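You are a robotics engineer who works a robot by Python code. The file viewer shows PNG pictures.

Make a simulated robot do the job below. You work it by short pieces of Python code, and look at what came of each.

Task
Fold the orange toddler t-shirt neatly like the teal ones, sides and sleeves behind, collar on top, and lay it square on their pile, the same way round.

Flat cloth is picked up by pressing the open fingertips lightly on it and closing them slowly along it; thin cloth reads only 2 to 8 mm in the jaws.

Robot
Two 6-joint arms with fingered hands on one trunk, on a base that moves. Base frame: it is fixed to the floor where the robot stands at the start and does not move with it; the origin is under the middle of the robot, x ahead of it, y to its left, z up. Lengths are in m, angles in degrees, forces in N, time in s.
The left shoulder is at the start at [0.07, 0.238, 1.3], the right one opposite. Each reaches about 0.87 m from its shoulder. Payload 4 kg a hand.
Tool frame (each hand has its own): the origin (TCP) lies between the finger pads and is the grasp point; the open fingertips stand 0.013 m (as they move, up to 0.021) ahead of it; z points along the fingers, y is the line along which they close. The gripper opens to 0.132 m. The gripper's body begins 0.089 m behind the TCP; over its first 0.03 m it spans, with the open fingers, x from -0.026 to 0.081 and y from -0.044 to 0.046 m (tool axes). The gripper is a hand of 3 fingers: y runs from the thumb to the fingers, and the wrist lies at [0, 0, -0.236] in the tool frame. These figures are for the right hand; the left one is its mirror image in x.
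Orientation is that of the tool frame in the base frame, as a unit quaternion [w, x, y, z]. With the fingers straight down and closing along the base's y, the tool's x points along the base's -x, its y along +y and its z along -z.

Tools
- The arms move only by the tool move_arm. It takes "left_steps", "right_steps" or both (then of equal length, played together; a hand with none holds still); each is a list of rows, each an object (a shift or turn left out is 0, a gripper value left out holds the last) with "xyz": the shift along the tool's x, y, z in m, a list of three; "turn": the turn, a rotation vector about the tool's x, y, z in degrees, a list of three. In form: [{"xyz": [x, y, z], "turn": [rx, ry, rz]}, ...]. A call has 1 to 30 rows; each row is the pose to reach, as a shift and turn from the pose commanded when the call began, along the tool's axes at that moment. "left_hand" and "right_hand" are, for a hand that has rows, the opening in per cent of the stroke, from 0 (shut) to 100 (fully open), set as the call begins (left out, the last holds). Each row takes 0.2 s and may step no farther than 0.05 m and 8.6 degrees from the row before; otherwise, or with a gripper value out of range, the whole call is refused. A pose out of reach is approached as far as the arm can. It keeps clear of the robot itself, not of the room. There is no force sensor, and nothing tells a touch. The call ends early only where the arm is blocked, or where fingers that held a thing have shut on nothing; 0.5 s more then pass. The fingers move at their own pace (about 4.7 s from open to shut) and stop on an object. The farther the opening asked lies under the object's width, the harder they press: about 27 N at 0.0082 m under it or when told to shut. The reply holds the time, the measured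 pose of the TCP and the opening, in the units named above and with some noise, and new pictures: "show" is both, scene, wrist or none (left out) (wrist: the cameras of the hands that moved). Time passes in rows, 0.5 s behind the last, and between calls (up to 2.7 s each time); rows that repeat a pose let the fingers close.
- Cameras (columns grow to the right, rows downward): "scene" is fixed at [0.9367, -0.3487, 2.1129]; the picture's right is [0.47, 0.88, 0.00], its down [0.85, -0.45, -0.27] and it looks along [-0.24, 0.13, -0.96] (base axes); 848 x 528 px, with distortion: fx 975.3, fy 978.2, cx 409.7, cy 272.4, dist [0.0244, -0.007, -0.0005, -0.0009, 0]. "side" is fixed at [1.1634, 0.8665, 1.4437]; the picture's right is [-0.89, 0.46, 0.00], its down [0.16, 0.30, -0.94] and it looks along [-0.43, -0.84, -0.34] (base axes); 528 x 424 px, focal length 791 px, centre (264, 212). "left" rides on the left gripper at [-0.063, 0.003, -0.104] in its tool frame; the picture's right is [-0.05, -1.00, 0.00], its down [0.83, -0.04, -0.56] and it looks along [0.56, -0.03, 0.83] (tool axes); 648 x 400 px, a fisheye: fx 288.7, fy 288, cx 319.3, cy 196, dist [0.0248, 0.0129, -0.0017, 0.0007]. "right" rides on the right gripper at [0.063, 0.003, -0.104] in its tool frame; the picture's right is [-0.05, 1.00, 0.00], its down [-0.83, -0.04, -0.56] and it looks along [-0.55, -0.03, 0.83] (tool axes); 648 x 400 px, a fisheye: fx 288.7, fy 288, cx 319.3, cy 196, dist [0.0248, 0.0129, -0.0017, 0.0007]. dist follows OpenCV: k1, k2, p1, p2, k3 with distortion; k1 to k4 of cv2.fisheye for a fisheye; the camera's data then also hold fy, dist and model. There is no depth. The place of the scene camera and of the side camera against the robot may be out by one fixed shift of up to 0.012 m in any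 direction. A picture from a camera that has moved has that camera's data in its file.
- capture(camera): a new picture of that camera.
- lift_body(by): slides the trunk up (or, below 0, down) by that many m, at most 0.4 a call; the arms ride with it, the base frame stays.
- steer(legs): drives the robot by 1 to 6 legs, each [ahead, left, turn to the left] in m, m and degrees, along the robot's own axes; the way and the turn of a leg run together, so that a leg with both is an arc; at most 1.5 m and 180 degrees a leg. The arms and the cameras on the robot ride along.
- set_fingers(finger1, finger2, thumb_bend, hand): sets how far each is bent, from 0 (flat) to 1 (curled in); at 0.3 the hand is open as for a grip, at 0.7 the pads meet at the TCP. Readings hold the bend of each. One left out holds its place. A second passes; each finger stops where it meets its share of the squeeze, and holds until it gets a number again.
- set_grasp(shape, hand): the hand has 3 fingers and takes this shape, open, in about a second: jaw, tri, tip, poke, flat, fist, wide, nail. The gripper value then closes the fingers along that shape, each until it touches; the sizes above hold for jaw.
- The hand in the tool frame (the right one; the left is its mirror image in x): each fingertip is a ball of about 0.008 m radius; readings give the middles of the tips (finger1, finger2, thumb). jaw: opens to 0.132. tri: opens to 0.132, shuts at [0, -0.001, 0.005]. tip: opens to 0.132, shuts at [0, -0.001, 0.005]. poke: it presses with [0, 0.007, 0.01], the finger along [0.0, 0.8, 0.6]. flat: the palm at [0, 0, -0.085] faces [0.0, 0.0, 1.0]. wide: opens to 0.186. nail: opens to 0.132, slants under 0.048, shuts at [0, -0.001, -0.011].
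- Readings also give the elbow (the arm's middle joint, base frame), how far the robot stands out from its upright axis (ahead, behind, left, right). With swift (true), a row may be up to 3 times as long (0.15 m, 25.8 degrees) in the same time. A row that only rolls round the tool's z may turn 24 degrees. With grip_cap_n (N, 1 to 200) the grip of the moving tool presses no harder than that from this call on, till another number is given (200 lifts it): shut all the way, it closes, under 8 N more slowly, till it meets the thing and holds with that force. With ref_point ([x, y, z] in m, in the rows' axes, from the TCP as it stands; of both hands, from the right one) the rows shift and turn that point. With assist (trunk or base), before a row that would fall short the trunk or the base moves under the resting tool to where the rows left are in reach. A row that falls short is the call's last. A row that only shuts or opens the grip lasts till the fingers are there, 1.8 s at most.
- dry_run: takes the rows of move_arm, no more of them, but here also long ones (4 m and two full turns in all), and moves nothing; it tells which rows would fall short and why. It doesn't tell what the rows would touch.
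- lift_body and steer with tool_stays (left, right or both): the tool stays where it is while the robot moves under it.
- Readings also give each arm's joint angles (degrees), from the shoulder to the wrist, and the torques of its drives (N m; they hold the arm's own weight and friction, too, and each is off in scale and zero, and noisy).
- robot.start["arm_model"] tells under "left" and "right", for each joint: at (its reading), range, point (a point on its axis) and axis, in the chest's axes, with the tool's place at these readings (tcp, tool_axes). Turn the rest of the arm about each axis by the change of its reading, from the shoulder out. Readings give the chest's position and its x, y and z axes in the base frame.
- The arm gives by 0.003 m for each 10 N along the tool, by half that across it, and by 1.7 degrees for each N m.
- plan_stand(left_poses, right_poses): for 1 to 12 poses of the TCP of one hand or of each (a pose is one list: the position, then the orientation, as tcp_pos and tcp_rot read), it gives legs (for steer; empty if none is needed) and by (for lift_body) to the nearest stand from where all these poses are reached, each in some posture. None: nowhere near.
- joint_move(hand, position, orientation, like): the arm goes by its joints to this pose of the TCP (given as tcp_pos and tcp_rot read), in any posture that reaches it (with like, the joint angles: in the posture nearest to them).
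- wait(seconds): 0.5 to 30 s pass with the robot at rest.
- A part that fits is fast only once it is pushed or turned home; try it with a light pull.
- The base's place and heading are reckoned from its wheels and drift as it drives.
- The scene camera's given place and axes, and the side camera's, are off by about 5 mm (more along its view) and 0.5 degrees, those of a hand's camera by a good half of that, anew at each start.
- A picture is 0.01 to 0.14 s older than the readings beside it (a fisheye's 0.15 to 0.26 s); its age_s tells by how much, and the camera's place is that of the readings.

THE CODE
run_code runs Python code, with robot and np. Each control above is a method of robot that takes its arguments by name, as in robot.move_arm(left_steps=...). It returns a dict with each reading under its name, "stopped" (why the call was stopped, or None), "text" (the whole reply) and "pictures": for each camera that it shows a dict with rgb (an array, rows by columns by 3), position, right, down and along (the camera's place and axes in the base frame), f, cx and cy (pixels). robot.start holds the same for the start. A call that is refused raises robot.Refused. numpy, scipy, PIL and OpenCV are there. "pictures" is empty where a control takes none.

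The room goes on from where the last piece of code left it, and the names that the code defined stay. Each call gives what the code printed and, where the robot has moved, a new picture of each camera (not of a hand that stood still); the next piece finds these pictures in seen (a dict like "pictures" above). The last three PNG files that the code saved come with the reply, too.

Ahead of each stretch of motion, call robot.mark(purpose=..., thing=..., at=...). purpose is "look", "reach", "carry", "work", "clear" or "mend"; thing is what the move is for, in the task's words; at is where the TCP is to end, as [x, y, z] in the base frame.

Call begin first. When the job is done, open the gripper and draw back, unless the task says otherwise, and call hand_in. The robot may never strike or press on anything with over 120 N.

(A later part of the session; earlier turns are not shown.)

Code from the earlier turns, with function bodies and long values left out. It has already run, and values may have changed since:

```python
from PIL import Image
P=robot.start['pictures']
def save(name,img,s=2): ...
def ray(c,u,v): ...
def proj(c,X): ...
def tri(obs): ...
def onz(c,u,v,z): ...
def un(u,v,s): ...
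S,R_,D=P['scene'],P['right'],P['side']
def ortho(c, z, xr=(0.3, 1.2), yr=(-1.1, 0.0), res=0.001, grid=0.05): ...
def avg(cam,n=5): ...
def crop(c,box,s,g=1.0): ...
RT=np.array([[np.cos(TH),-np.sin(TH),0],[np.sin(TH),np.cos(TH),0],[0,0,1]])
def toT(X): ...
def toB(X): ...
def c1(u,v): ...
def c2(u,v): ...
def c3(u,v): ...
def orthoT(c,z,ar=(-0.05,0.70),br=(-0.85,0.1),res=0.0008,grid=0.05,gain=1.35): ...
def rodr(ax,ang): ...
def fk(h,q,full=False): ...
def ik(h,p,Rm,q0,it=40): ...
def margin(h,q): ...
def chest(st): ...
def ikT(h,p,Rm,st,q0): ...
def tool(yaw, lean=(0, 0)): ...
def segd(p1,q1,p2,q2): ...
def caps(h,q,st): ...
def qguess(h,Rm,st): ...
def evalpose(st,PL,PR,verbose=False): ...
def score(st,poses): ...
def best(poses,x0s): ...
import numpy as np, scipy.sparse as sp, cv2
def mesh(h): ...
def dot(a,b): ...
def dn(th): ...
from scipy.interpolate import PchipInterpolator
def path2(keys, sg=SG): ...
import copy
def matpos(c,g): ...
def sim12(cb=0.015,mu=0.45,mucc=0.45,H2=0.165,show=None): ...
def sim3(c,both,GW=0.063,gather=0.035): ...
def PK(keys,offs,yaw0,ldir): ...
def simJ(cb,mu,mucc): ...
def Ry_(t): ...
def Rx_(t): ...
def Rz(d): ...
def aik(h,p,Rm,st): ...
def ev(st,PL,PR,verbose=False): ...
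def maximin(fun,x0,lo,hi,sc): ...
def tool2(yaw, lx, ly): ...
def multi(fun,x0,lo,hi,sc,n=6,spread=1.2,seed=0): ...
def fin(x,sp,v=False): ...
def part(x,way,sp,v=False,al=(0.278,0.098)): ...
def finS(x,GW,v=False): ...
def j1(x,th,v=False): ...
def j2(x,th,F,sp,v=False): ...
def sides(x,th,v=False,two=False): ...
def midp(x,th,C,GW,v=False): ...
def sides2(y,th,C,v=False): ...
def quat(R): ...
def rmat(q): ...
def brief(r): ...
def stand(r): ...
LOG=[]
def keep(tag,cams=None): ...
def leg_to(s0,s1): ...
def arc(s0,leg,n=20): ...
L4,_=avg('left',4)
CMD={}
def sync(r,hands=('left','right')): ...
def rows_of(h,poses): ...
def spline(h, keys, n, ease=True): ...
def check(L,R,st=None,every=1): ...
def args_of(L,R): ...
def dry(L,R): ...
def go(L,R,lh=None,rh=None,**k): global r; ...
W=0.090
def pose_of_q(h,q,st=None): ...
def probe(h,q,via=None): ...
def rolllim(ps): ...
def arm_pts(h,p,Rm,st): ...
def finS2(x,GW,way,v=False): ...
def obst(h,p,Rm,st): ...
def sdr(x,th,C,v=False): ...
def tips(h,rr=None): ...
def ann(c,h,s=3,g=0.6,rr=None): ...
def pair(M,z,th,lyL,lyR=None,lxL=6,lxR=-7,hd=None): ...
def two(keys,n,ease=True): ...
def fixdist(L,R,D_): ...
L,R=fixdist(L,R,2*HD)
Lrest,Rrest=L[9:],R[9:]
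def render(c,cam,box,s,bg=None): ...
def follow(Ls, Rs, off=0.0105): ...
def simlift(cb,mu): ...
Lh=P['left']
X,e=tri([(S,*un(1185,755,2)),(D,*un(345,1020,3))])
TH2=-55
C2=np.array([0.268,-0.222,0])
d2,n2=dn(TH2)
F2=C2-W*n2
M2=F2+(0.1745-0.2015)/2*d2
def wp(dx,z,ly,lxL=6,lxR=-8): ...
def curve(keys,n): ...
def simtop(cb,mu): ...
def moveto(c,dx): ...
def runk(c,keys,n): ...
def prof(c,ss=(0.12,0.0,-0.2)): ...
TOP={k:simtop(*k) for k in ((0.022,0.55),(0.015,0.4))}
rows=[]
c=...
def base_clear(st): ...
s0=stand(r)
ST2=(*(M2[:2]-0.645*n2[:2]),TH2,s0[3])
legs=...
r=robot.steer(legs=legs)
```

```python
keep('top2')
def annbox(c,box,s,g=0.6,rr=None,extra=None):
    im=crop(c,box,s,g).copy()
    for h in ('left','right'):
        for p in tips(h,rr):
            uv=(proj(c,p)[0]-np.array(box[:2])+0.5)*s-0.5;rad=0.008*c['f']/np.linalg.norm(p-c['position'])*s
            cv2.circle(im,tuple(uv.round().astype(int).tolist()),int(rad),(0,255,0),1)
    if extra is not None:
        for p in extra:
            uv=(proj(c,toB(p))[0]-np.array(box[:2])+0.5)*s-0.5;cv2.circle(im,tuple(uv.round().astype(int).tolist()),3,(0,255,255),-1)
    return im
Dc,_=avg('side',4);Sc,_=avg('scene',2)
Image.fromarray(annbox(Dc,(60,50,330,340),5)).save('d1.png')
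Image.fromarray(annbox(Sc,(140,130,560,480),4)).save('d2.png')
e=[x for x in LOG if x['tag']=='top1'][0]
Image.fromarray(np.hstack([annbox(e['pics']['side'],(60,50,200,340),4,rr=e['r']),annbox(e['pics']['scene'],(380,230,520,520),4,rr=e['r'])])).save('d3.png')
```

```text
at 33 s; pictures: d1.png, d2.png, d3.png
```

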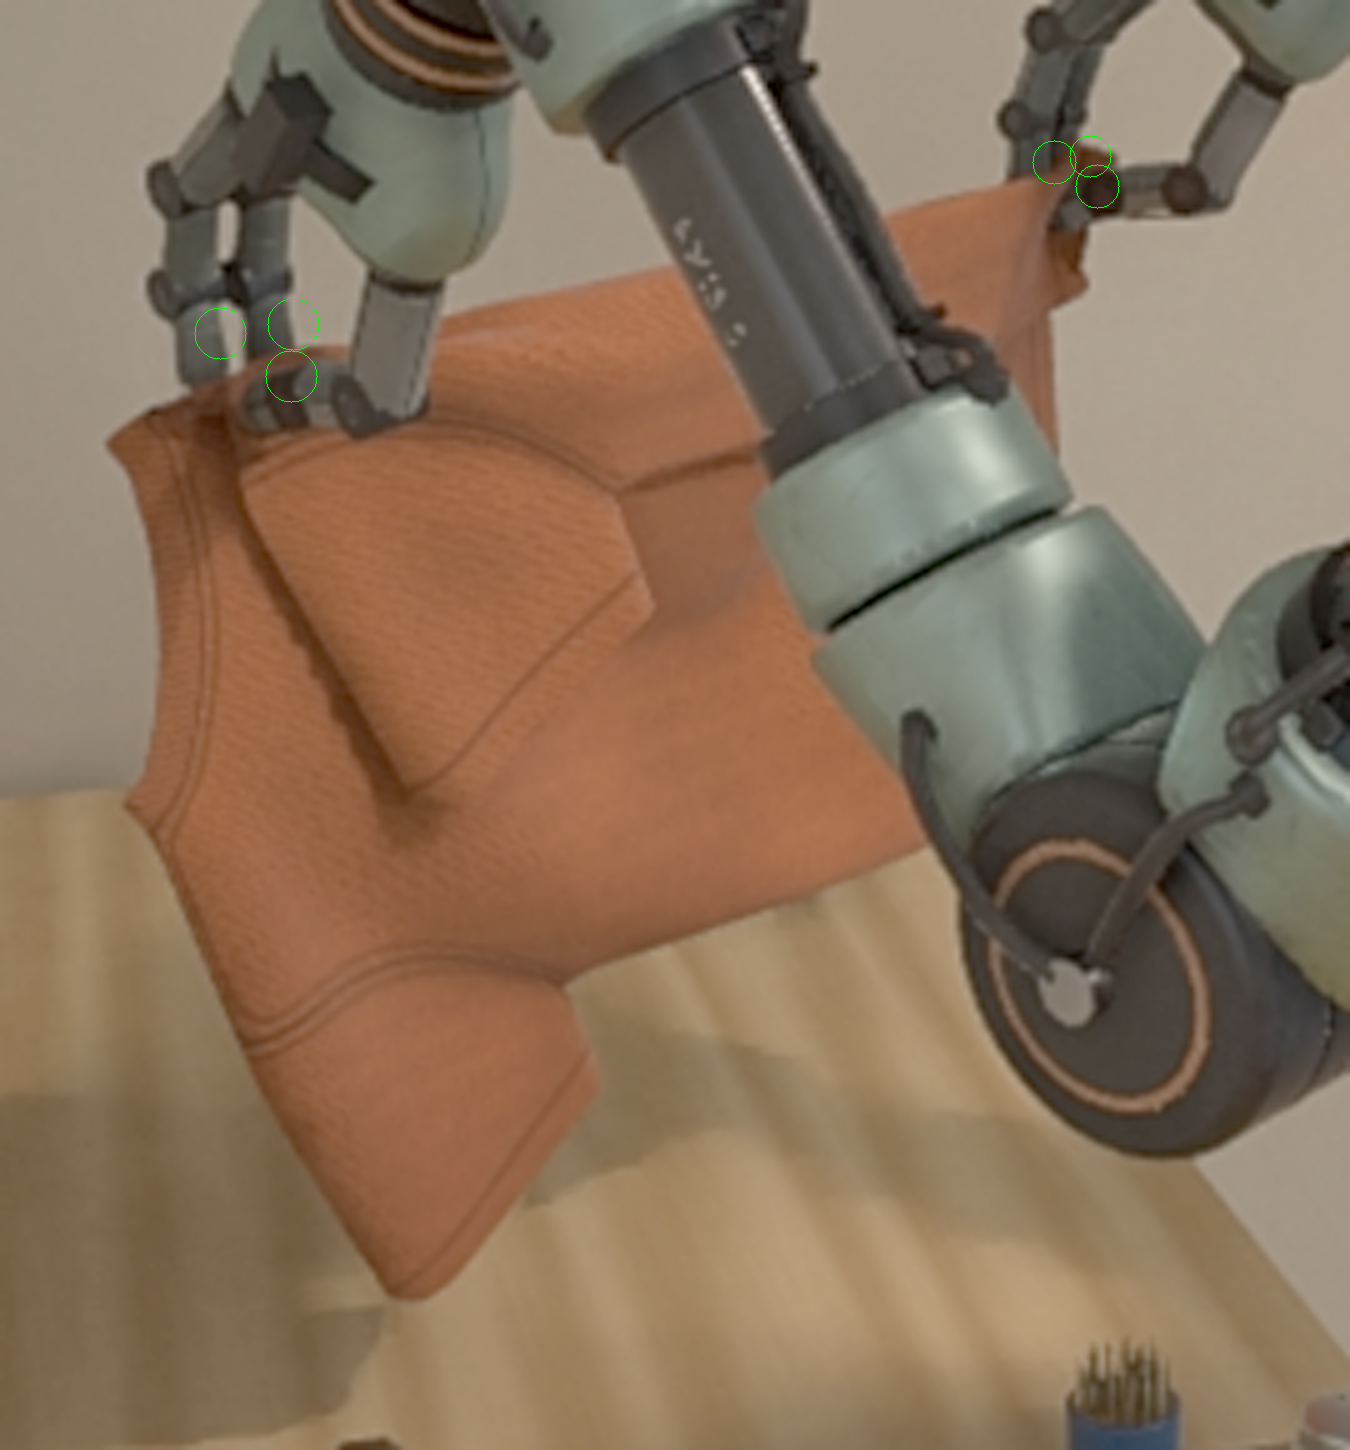

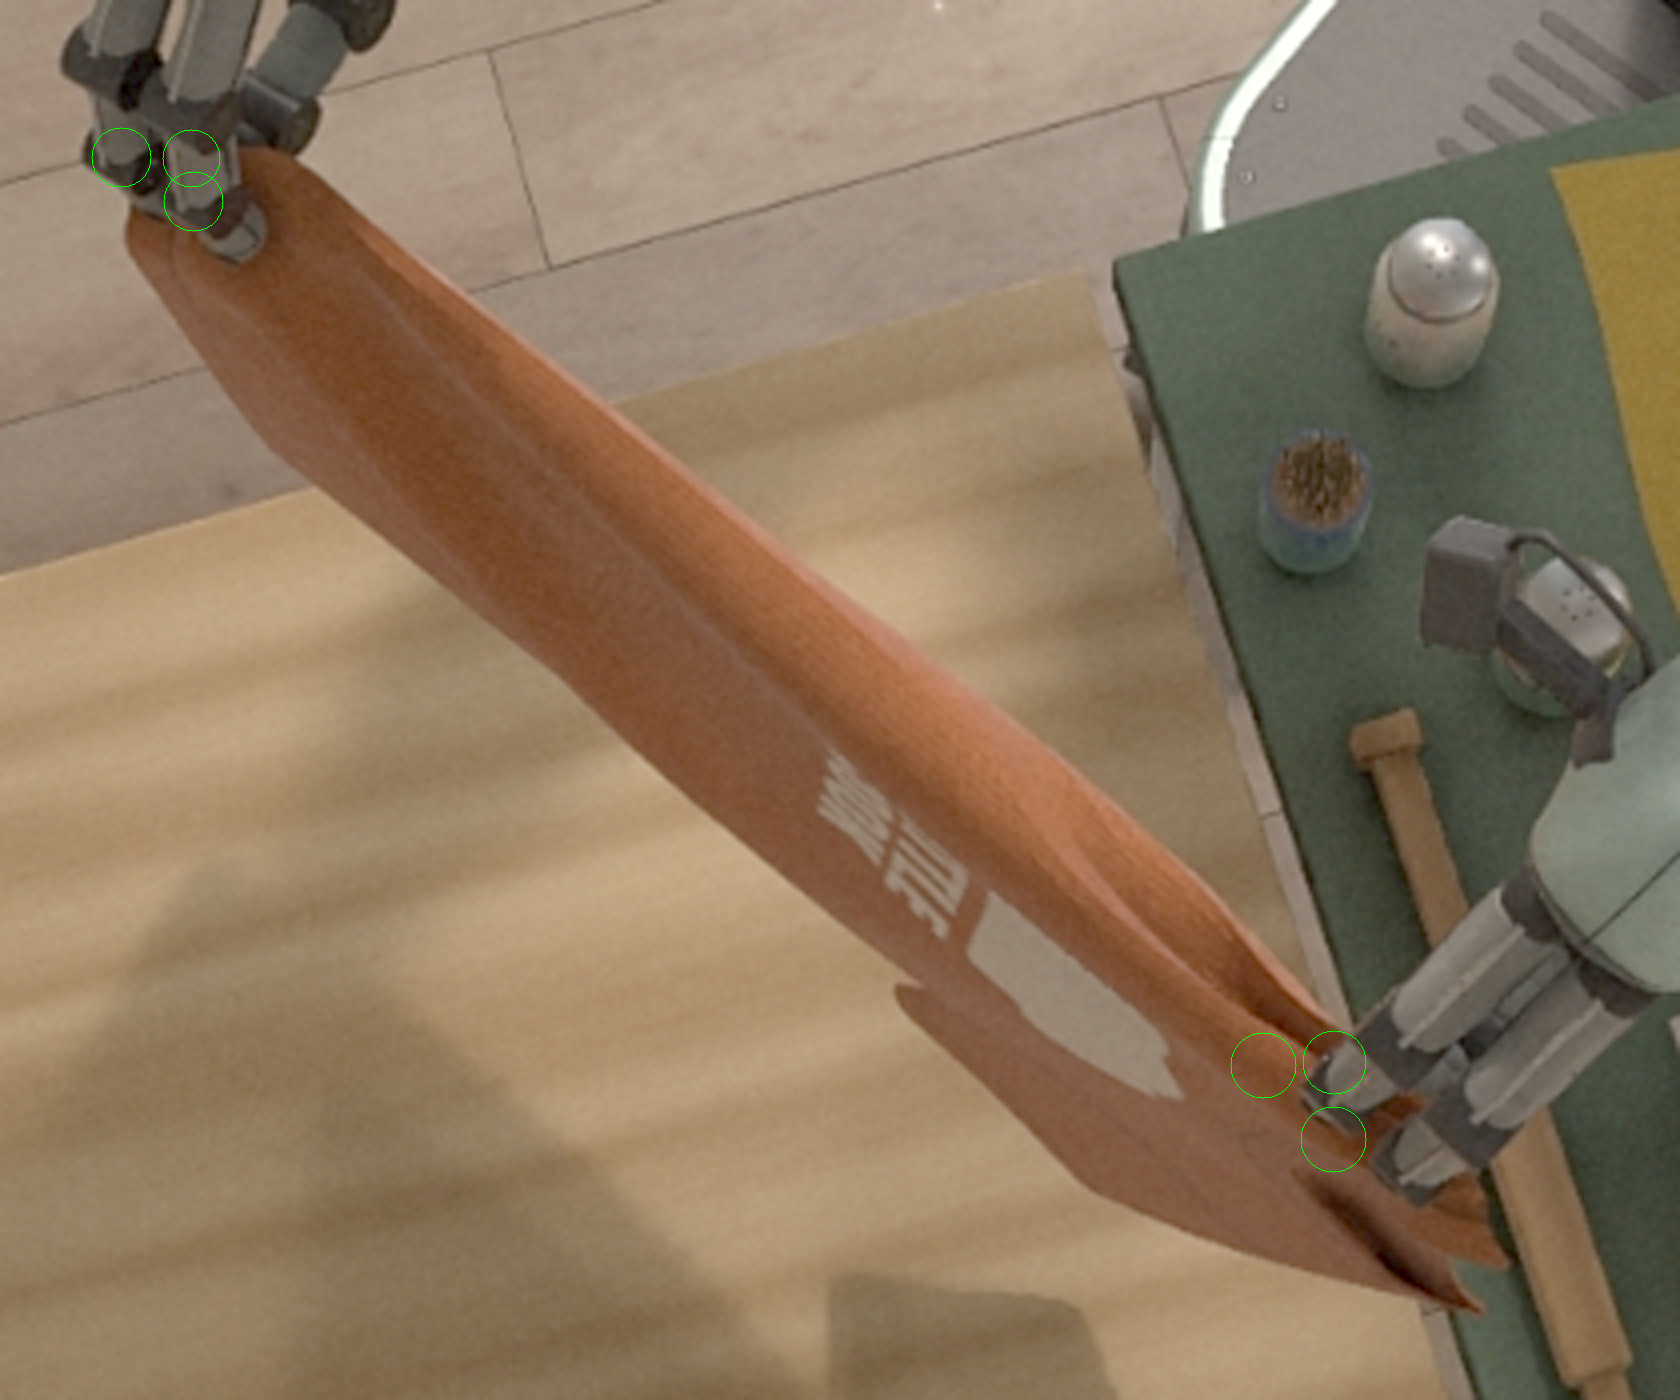

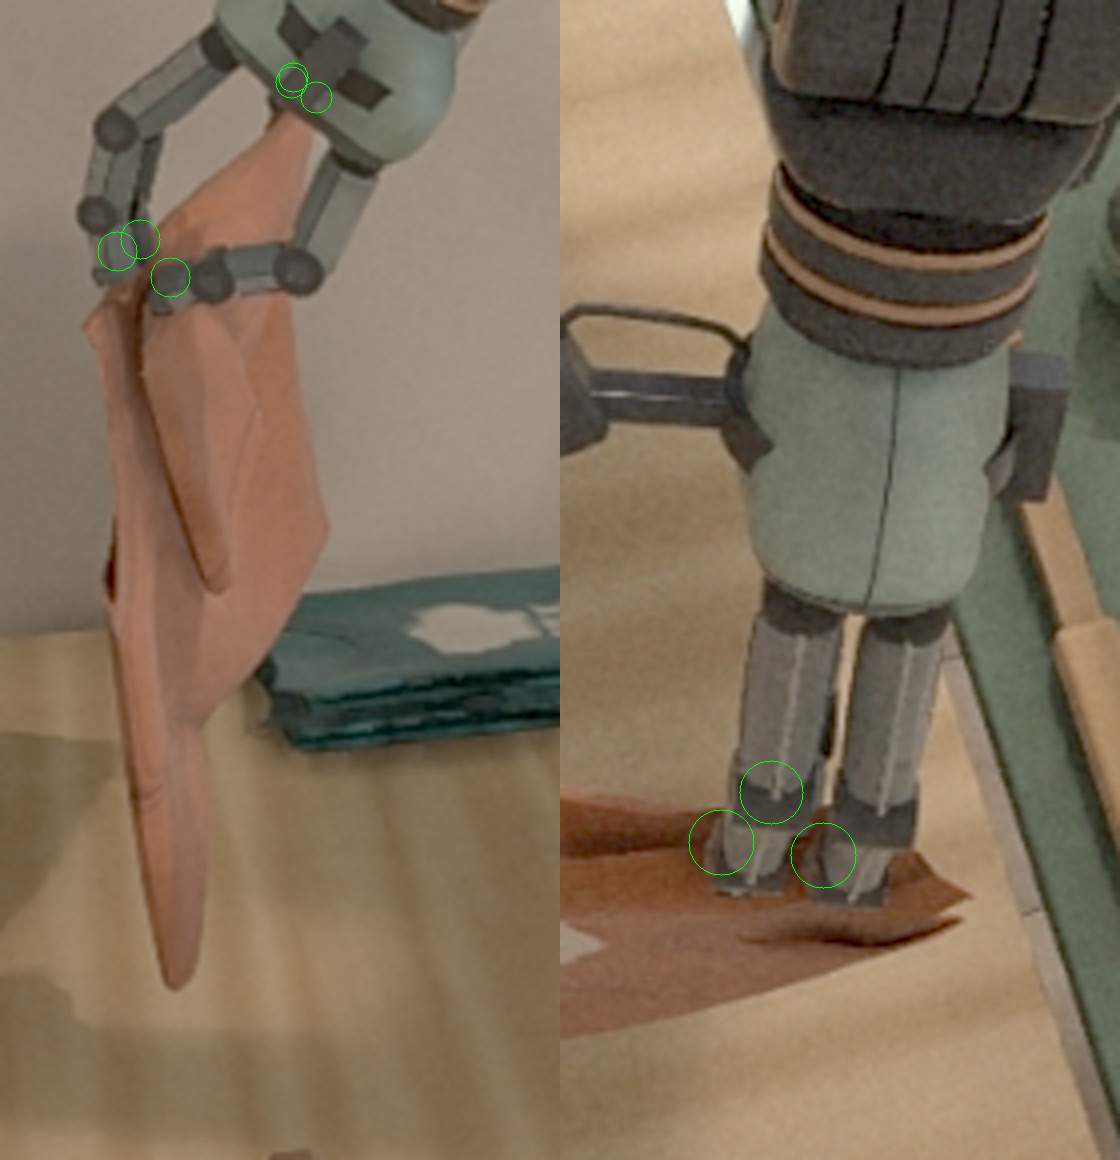

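```python
def onplane(c,u,v,p,n):
    o,dd=ray(c,u,v);o=toT(o);dd=dd@RT;return o+dd*((p-o)@n)/(dd@n)
mid=(CMD['left'][0]+CMD['right'][0])/2
def cp_(box,s,u,v): return (box[0]+(u+.5)/s-.5,box[1]+(v+.5)/s-.5)
for nm,uv in {'thumb':(262,412),'tip2':(410,1298),'pit2':(563,983),'neck2':(126,803),'neck1':(106,442),'tip1':(440,820),'pit1':(622,492),'side2':(920,848)}.items():
    X=onplane(Dc,*cp_((60,50),5,*uv),mid+np.array([0.003,0.008,0]),n2);print(nm,'s %.3f z %.3f'%((X-mid)@d2-0.0135,X[2]+0.006))
K=curve([(-0.012,1.18,-43),(-0.008,1.15,-41),(0.035,1.112,-38),(0.115,1.04,-38),(0.195,0.975,-43)],17)[1:]
Q=[wp(*k,lxL=7) for k in K];L=[q[0] for q in Q];R=[q[1] for q in Q]
# blend out the small offset of the present pose
for i in range(len(L)):
    f=max(0,1-(i+1)/4);q0=wp(-0.012,1.18,-43,lxL=7)
    L[i]=(L[i][0]+f*(CMD['left'][0]-q0[0][0]),L[i][1]);R[i]=(R[i][0]+f*(CMD['right'][0]-q0[1][0]),R[i][1])
print(np.linalg.norm(CMD['left'][0]-CMD['right'][0]))
w=check(L,R,every=4);x=dry(L,R);print(min(obst('left',*p,stand(r)) for p in L),min(obst('right',*p,stand(r)) for p in R))
```

```text
thumb s 0.187 z 1.168
tip2 s 0.151 z 0.869
pit2 s 0.077 z 0.955
neck2 s 0.246 z 1.065
neck1 s 0.243 z 1.170
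tip1 s 0.127 z 1.025
pit1 s 0.042 z 1.113
side2 s -0.102 z 0.949
0.37447747595816766
  L [  32.   -6.  111.    0. -100.   -0.] R [  33.   -3.  110.    6. -100.   -0.] jm 10.9 arm 0.239 wall 0.536 base 0.046
  L [ 34.  -4.  99.   3. -94.   1.] R [ 35.  -4.  96.   5. -93.  -1.] jm 15.7 arm 0.239 wall 0.508 base 0.046
  L [ 39.  -2.  77.   4. -78.   0.] R [ 41.  -3.  74.   6. -77.  -2.] jm 19.9 arm 0.239 wall 0.455 base 0.046
  L [ 49.  -2.  48.   5. -58.  -2.] R [ 52.  -2.  43.   8. -56.  -5.] jm 12.2 arm 0.239 wall 0.404 base 0.046
  L [ 65.  -1.  11.   9. -33.  -6.] R [ 65.  -2.  11.  12. -34. -10.] jm -14.6 arm 0.239 wall 0.369 base 0.046
left max step 0.022 m 1.9 deg
right max step 0.022 m 1.2 deg
worst -14.6
left hand would fall short: row 17 (row 17: the arm is stretched; short by 0.007 m and 0.0 degrees; the last pose is in reach with the trunk moved by -0.05 m; with assist the robot looks for a place from which the rows are in reach)
right hand would fall short: row 16, 17 (row 16: the arm is stretched; short by 0.006 m and 0.0 degrees; the last pose is in reach with the trunk moved by -0.05 m; with assist the robot looks for a place from which the rows are in reach)
left fingertips at the last pose, as now bent (base frame): [[0.926, -0.428, 0.976], [0.949, -0.421, 0.977], [0.932, -0.411, 0.965]]
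right fingertips at the last pose, as now bent (base frame): [[0.605, -0.566, 0.975], [0.585, -0.578, 0.974], [0.59, -0.562, 0.967]]
0.15657770347790653 0.2623871407185613
at 33 s; pictures: scene, side
```

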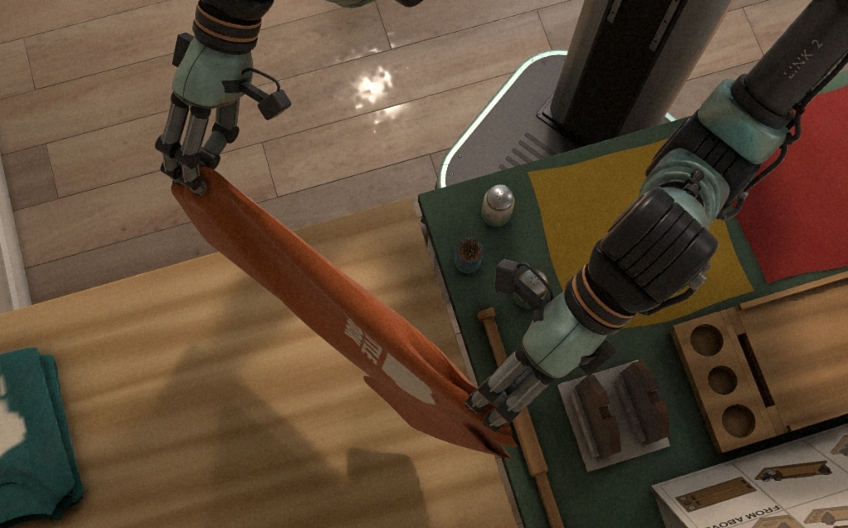

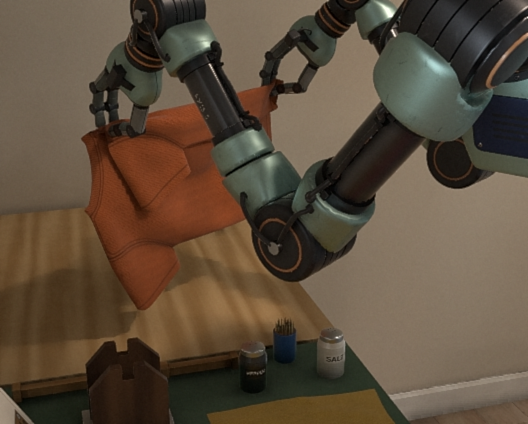

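```python
robot.mark(purpose='work',thing='orange toddler t-shirt',at=toB(wp(0.192,0.975,-52)[1][0]).tolist())
r=robot.lift_body(by=-0.04);sync(r);brief(r)
z0=CMD['left'][0][2]
K=curve([(-0.012,z0,-43),(0.025,1.117,-41),(0.11,1.04,-42),(0.192,0.975,-52)],16)[1:]
Q=[wp(*k,lxL=7) for k in K];L=[q[0] for q in Q];R=[q[1] for q in Q]
for i in range(len(L)):
    f=max(0,1-(i+1)/4);q0=wp(-0.012,z0,-43,lxL=7)
    L[i]=(L[i][0]+f*(CMD['left'][0]-q0[0][0]),L[i][1]);R[i]=(R[i][0]+f*(CMD['right'][0]-q0[1][0]),R[i][1])
w=check(L,R,every=5);x=dry(L,R)
if x['text'].startswith('every'): go(L,R)
```

```text
t 34.2 stopped None
left T [ 0.3477 -0.0432  1.1419] gap 0.0009 q [32.5, -4.6, 0.0, 113.2, 3.5, -102.4, 0.0] 
    tq [11.58, -1.51, 0.33, 4.39, 0.19, 0.55, -0.13] tips [[-0.0119, 0.0056, 0.007], [0.0122, 0.0087, 0.0054], [0.0003, -0.0117, 0.0047]] bend [0.7, 0.7, 0.68]
right T [ 0.0389 -0.2541  1.1408] gap 0.0 q [32.7, -4.4, 0.0, 112.6, 3.9, -102.0, -0.3] 
    tq [13.76, -0.29, 0.25, 4.16, 0.12, 0.81, 0.02] tips [[0.0118, 0.0029, 0.0058], [-0.0115, 0.0035, 0.0054], [-0.0003, -0.0105, 0.0042]] bend [0.71, 0.71, 0.7]
stand [ -0.161   0.381 -56.077   1.323] out [0.66, 0.27, 0.3, 0.3]
  L [  34.   -6.  109.    1. -101.    0.] R [  34.   -3.  108.    5. -100.   -0.] jm 12.4 arm 0.239 wall 0.532 base 0.045
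  L [ 37.  -3.  91.   3. -88.   0.] R [ 39.  -3.  89.   5. -87.  -1.] jm 18.0 arm 0.239 wall 0.479 base 0.045
  L [ 44.  -2.  65.   5. -66.  -1.] R [ 46.  -2.  62.   7. -64.  -4.] jm 22.0 arm 0.239 wall 0.418 base 0.045
  L [ 51.  -2.  39.   7. -38.  -5.] R [ 55.  -2.  32.  12. -36. -10.] jm 3.6 arm 0.239 wall 0.373 base 0.045
left max step 0.021 m 2.0 deg
right max step 0.021 m 1.9 deg
worst 3.6
every row is in reach
left fingertips at the last pose, as now bent (base frame): [[0.923, -0.427, 0.976], [0.946, -0.419, 0.976], [0.93, -0.411, 0.963]]
right fingertips at the last pose, as now bent (base frame): [[0.602, -0.565, 0.974], [0.581, -0.577, 0.973], [0.587, -0.562, 0.964]]
left cmd [ 0.469  -0.2058  0.975 ] err mm [ 0.6 -0.6 -1.2] rot err [ 0.04 -0.02 -0.07]
right cmd [ 0.1619 -0.4208  0.975 ] err mm [ 0.1 -0.2 -1. ] rot err [ 0.    0.09 -0.28]
t 38.7 stopped None
left T [ 0.4696 -0.2063  0.9738] gap 0.0009 q [48.8, -1.5, 0.0, 44.1, 7.2, -40.8, -4.8] 
    tq [16.55, -0.71, 0.32, 6.99, 0.06, 0.47, -0.07] tips [[-0.0119, 0.0056, 0.007], [0.0122, 0.0087, 0.0054], [0.0003, -0.0117, 0.0047]] bend [0.7, 0.7, 0.68]
right T [ 0.1619 -0.421   0.974 ] gap 0.0 q [51.5, -2.3, 0.0, 39.0, 10.6, -38.8, -9.2] 
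    tq [19.41, 0.48, 0.2, 6.39, 0.14, 0.77, 0.08] tips [[0.0118, 0.0029, 0.0058], [-0.0115, 0.0035, 0.0054], [-0.0003, -0.0105, 0.0042]] bend [0.71, 0.71, 0.7]
stand [ -0.161   0.381 -56.077   1.323] out [0.86, 0.27, 0.29, 0.3]
at 39 s; pictures: scene, right, left, side
```

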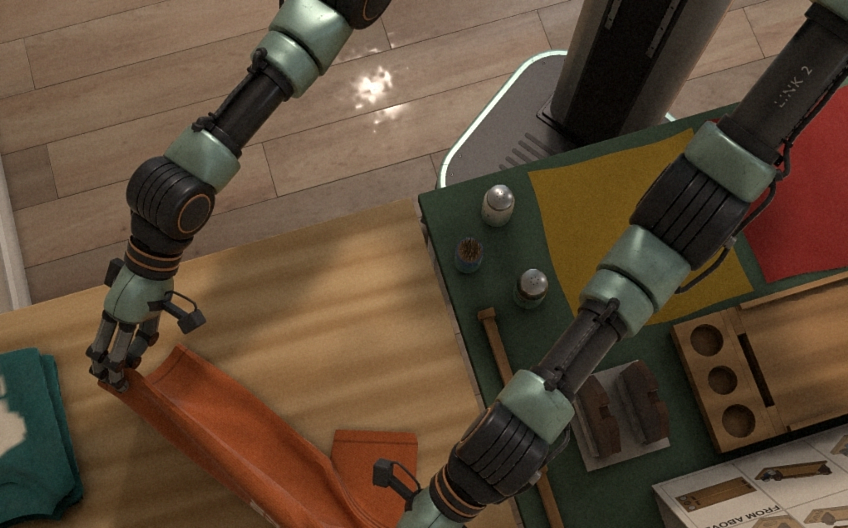

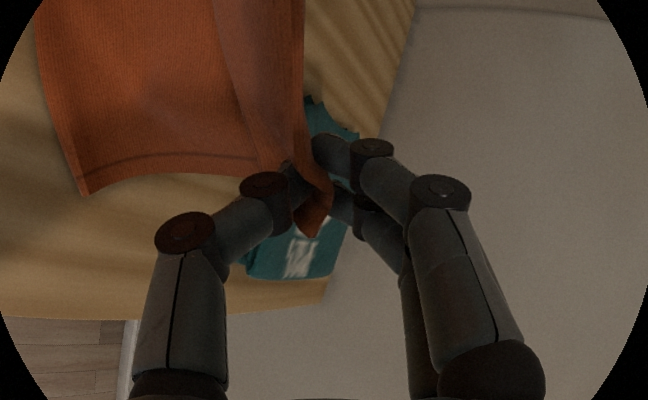

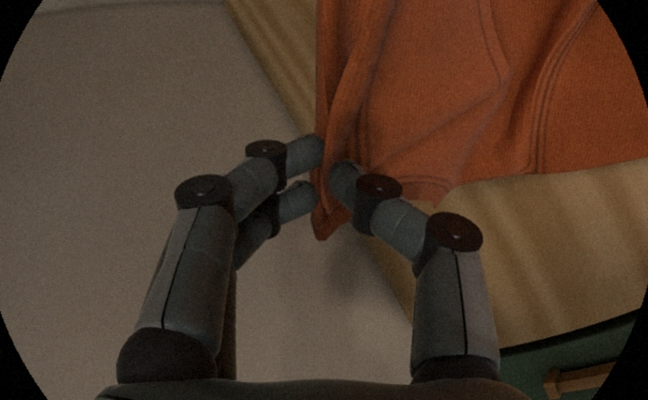

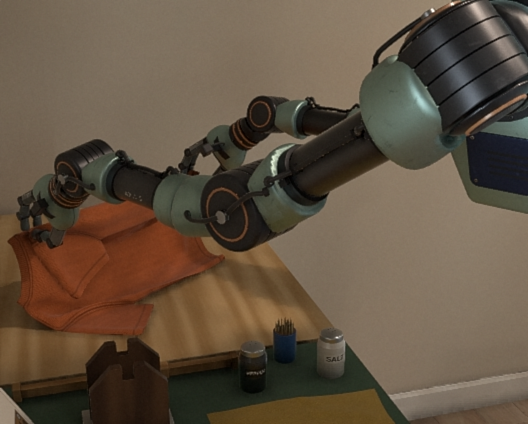

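```python
keep('reversal')
def orthoF(c,z,F,th,sr=(-0.28,0.28),nr=(-0.08,0.30),res=0.0005,gain=1.5,grid=0.02):
    # strip frame: picture up = +n, picture left = +s
    d,n=dn(th);ns=np.arange(nr[1],nr[0],-res);ss=np.arange(sr[1],sr[0],-res);Ng,Sg=np.meshgrid(ns,ss,indexing='ij')
    X=np.array([F[0],F[1],z])+Ng.reshape(-1,1)*n+Sg.reshape(-1,1)*d
    uv=proj(c,toB(X)).reshape(*Ng.shape,2).astype(np.float32)
    im=cv2.remap(c['rgb'],uv[...,0],uv[...,1],cv2.INTER_CUBIC);im=(255*np.clip(im/255.*gain,0,1)**0.8).astype(np.uint8);ov=im.copy()
    gn=np.arange(np.ceil(nr[0]/grid),nr[1]/grid)*grid;gs=np.arange(np.ceil(sr[0]/grid),sr[1]/grid)*grid
    for v in gn: q=int(round((nr[1]-v)/res));cv2.line(ov,(0,q),(im.shape[1],q),(255,255,255),1)
    for v in gs: q=int(round((sr[1]-v)/res));cv2.line(ov,(q,0),(q,im.shape[0]),(255,255,255),1)
    im=cv2.addWeighted(ov,0.18,im,0.82,0)
    for v in gn: cv2.putText(im,'%d'%round(v*1000),(0,int((nr[1]-v)/res)+4),0,0.4,(255,255,0),1)
    for v in gs[::2]: cv2.putText(im,'%d'%round(v*1000),(int((sr[1]-v)/res)-12,12),0,0.4,(255,255,0),1)
    return im
Dc,_=avg('side',4);Sc,_=avg('scene',2);Lc,_=avg('left',4);Rc,_=avg('right',2)
Image.fromarray(annbox(Dc,(0,150,260,350),6)).save('d1.png')
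Image.fromarray(np.vstack([orthoF(Sc,0.799,F2,TH2),np.hstack([orthoF(Lc,0.803,F2,TH2,sr=(0,0.28),gain=2),orthoF(Rc,0.803,F2,TH2,sr=(-0.28,0),gain=2)])[:,:1120]])).save('d2.png')
```

```text
at 39 s; pictures: d1.png, d2.png
```

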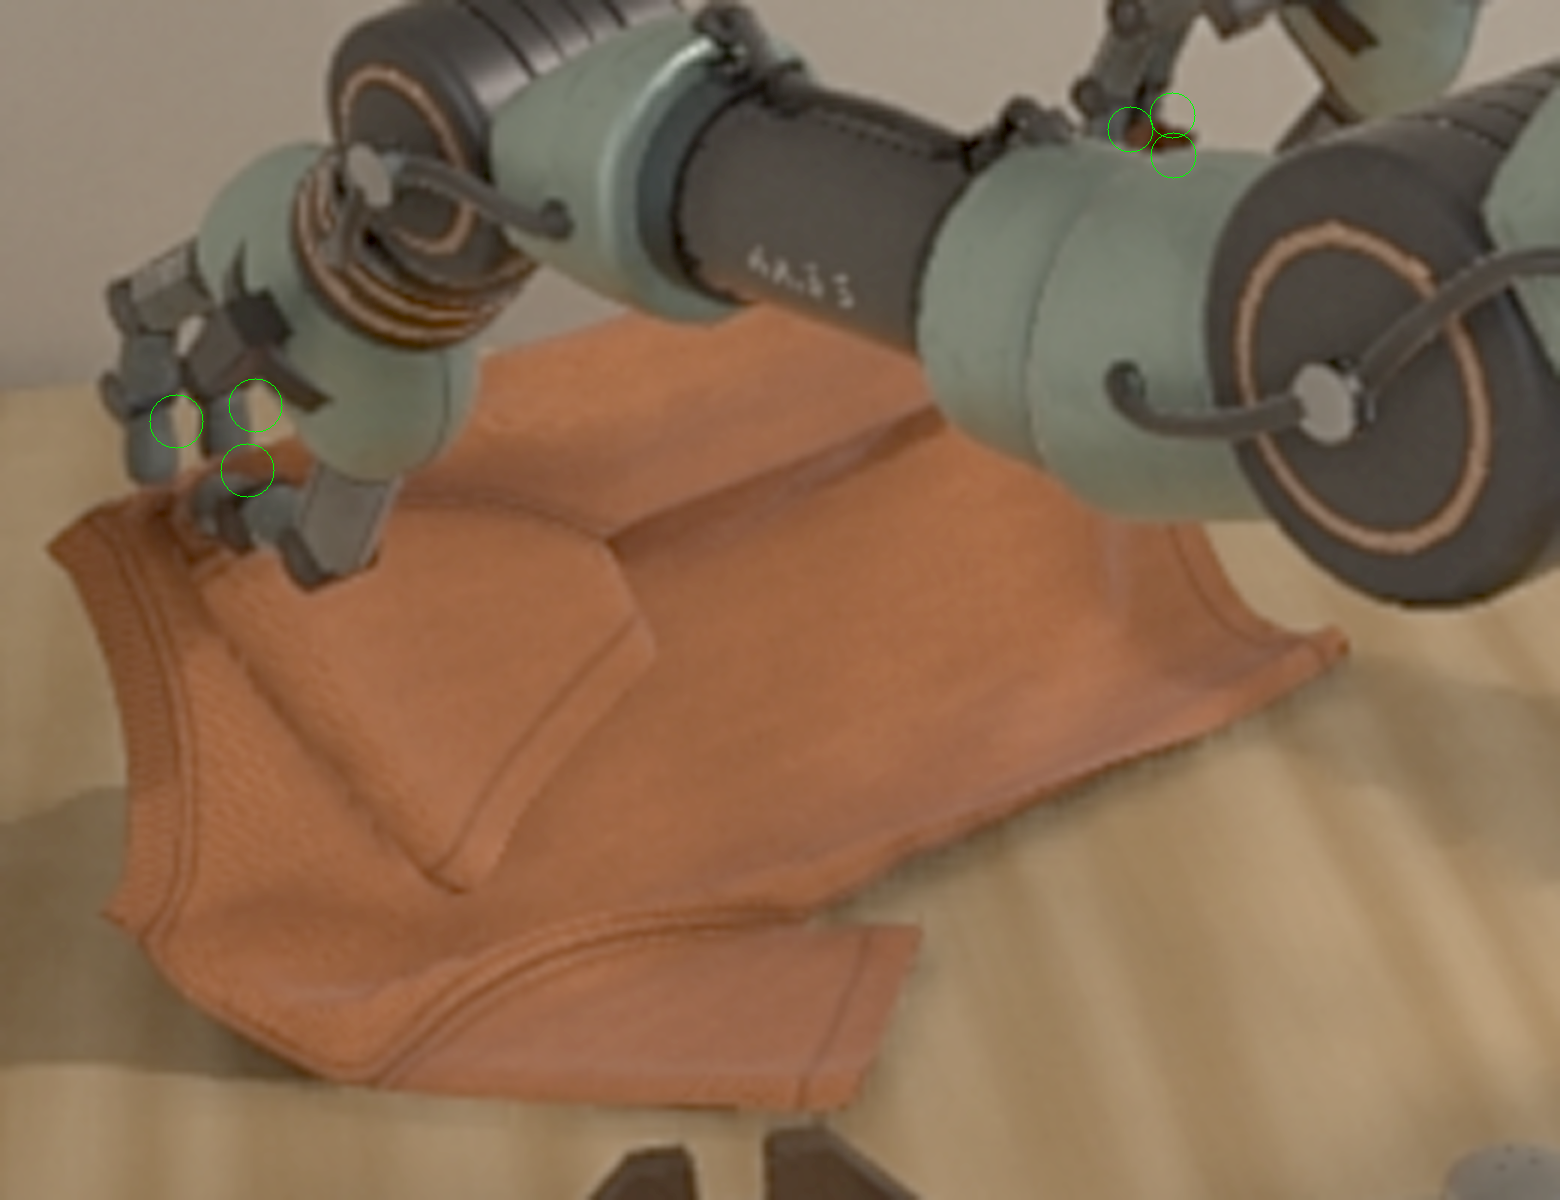

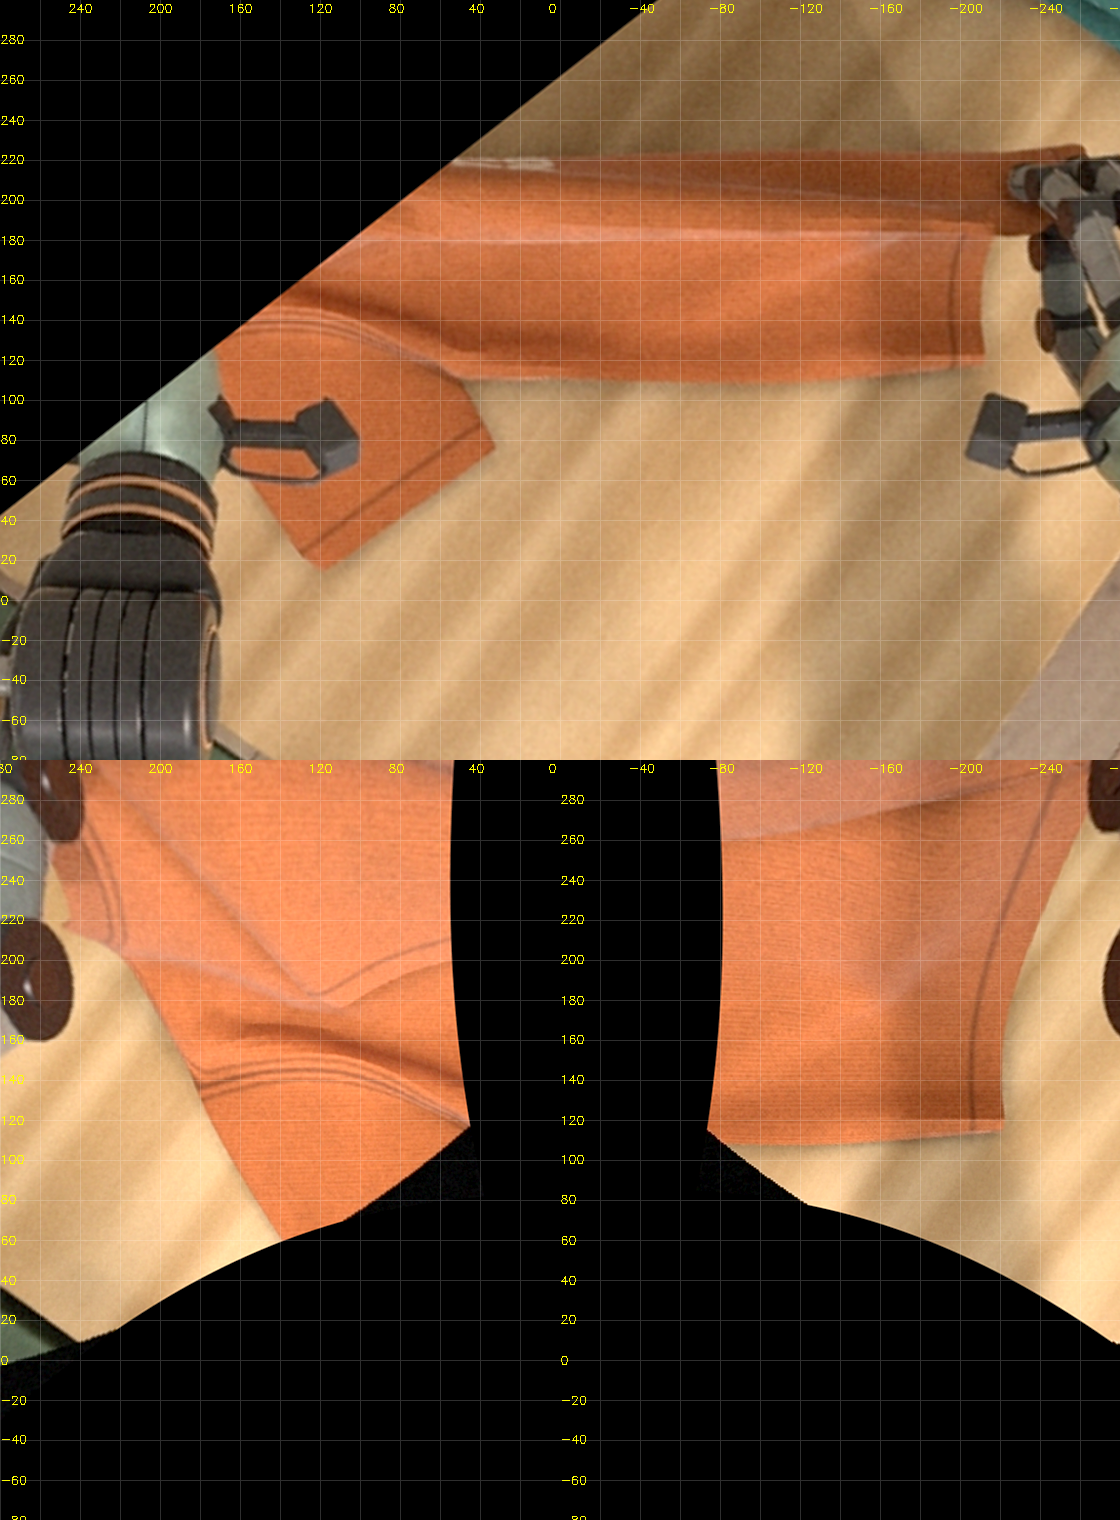

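```python
PATHS={'line':[(0.192,0.975,-52),(0.135,0.925,-43),(0.08,0.868,-38),(0.03,0.822,-35)],
       'low':[(0.192,0.975,-52),(0.145,0.918,-44),(0.10,0.862,-39),(0.062,0.833,-36),(0.03,0.822,-35)]}
Lk,Rk=L,R
L,R=Lrest,Rrest
rows=[];REV={}
for k,c0 in TOP.items():
    c=moveto(c0,-0.012)
    runk(c,[(-0.012,1.18,-43),(-0.012,1.14,-43),(0.025,1.117,-41),(0.11,1.04,-42),(0.192,0.975,-52)],18);REV[k]=c
    for nm,pth in PATHS.items():
        c=copy.deepcopy(REV[k]);K=curve(pth,16);Q=[wp(*k_) for k_ in K];ims=[prof(c)]
        for a,b in ((0,7),(6,12),(11,17)):
            c.run((b-a-1)*0.2,follow([q[0] for q in Q[a:b]],[q[1] for q in Q[a:b]]));ims.append(prof(c))
        c.run(0.7);ims.append(prof(c));rows.append(np.hstack([i[110:,70:340] for i in ims]))
L,R=Lk,Rk
Image.fromarray(cv2.resize(np.vstack(rows),None,fx=1.4,fy=1.4,interpolation=cv2.INTER_CUBIC)).save('s1.png')
```

```text
at 39 s; pictures: s1.png
```

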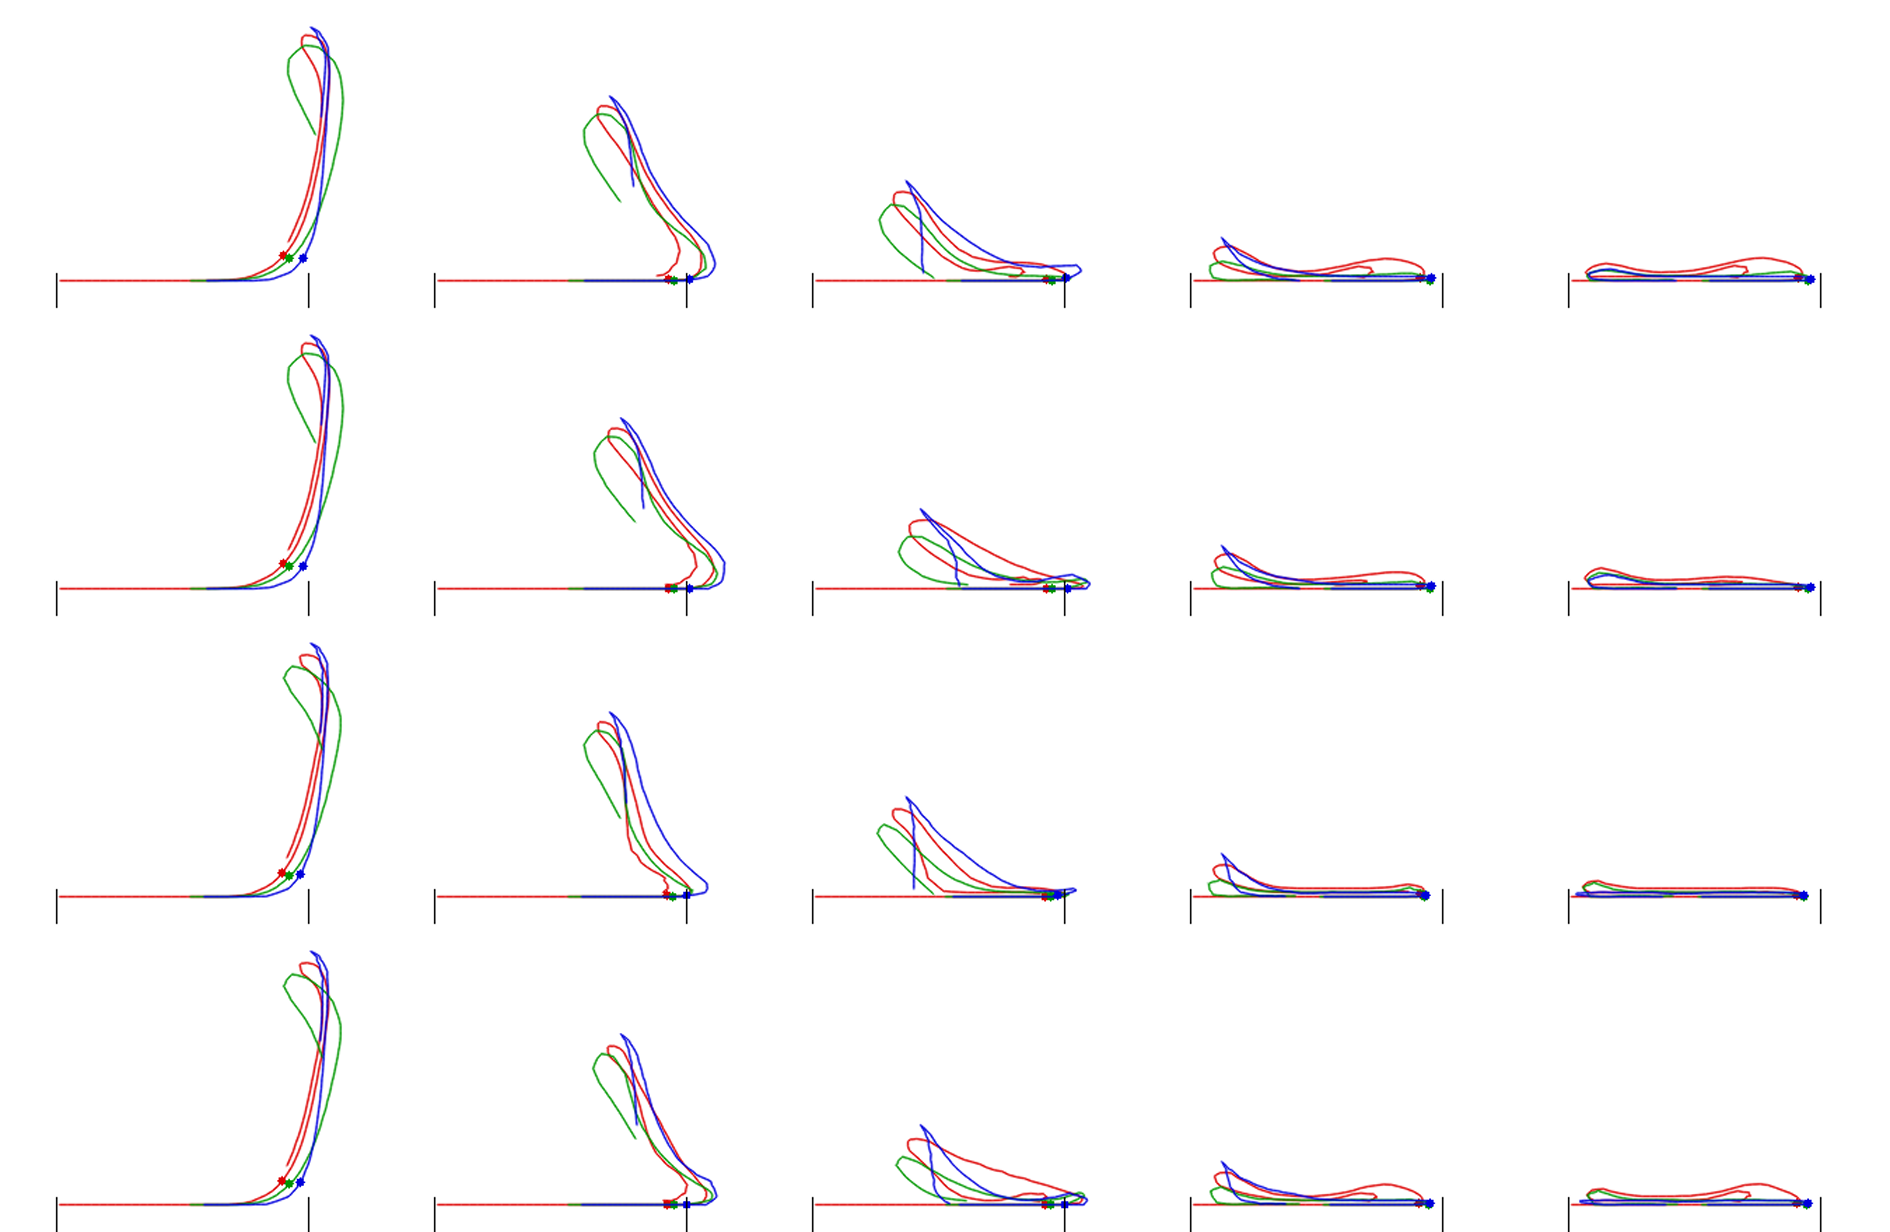

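```python
PATHS={'a':[(0.192,0.975,-52),(0.15,0.955,-46),(0.10,0.90,-40),(0.064,0.848,-37),(0.028,0.822,-35)],
       'b':[(0.192,0.975,-52),(0.15,0.945,-46),(0.105,0.885,-40),(0.068,0.842,-37),(0.028,0.822,-35)],
       'c':[(0.192,0.975,-52),(0.14,0.953,-46),(0.085,0.905,-40),(0.05,0.855,-37),(0.028,0.822,-35)]}
rows=[]
for k in TOP:
    for nm,pth in PATHS.items():
        c=copy.deepcopy(REV[k]);K=curve(pth,16);Q=[wp(*k_) for k_ in K];ims=[]
        for a,b in ((0,6),(5,9),(8,12),(11,17)):
            c.run((b-a-1)*0.2,follow([q[0] for q in Q[a:b]],[q[1] for q in Q[a:b]]));ims.append(prof(c))
        c.run(0.7);ims.append(prof(c));rows.append(np.hstack([i[140:,70:340] for i in ims]))
Image.fromarray(cv2.resize(np.vstack(rows),None,fx=1.3,fy=1.3,interpolation=cv2.INTER_CUBIC)).save('s2.png')
```

```text
at 39 s; pictures: s2.png
```

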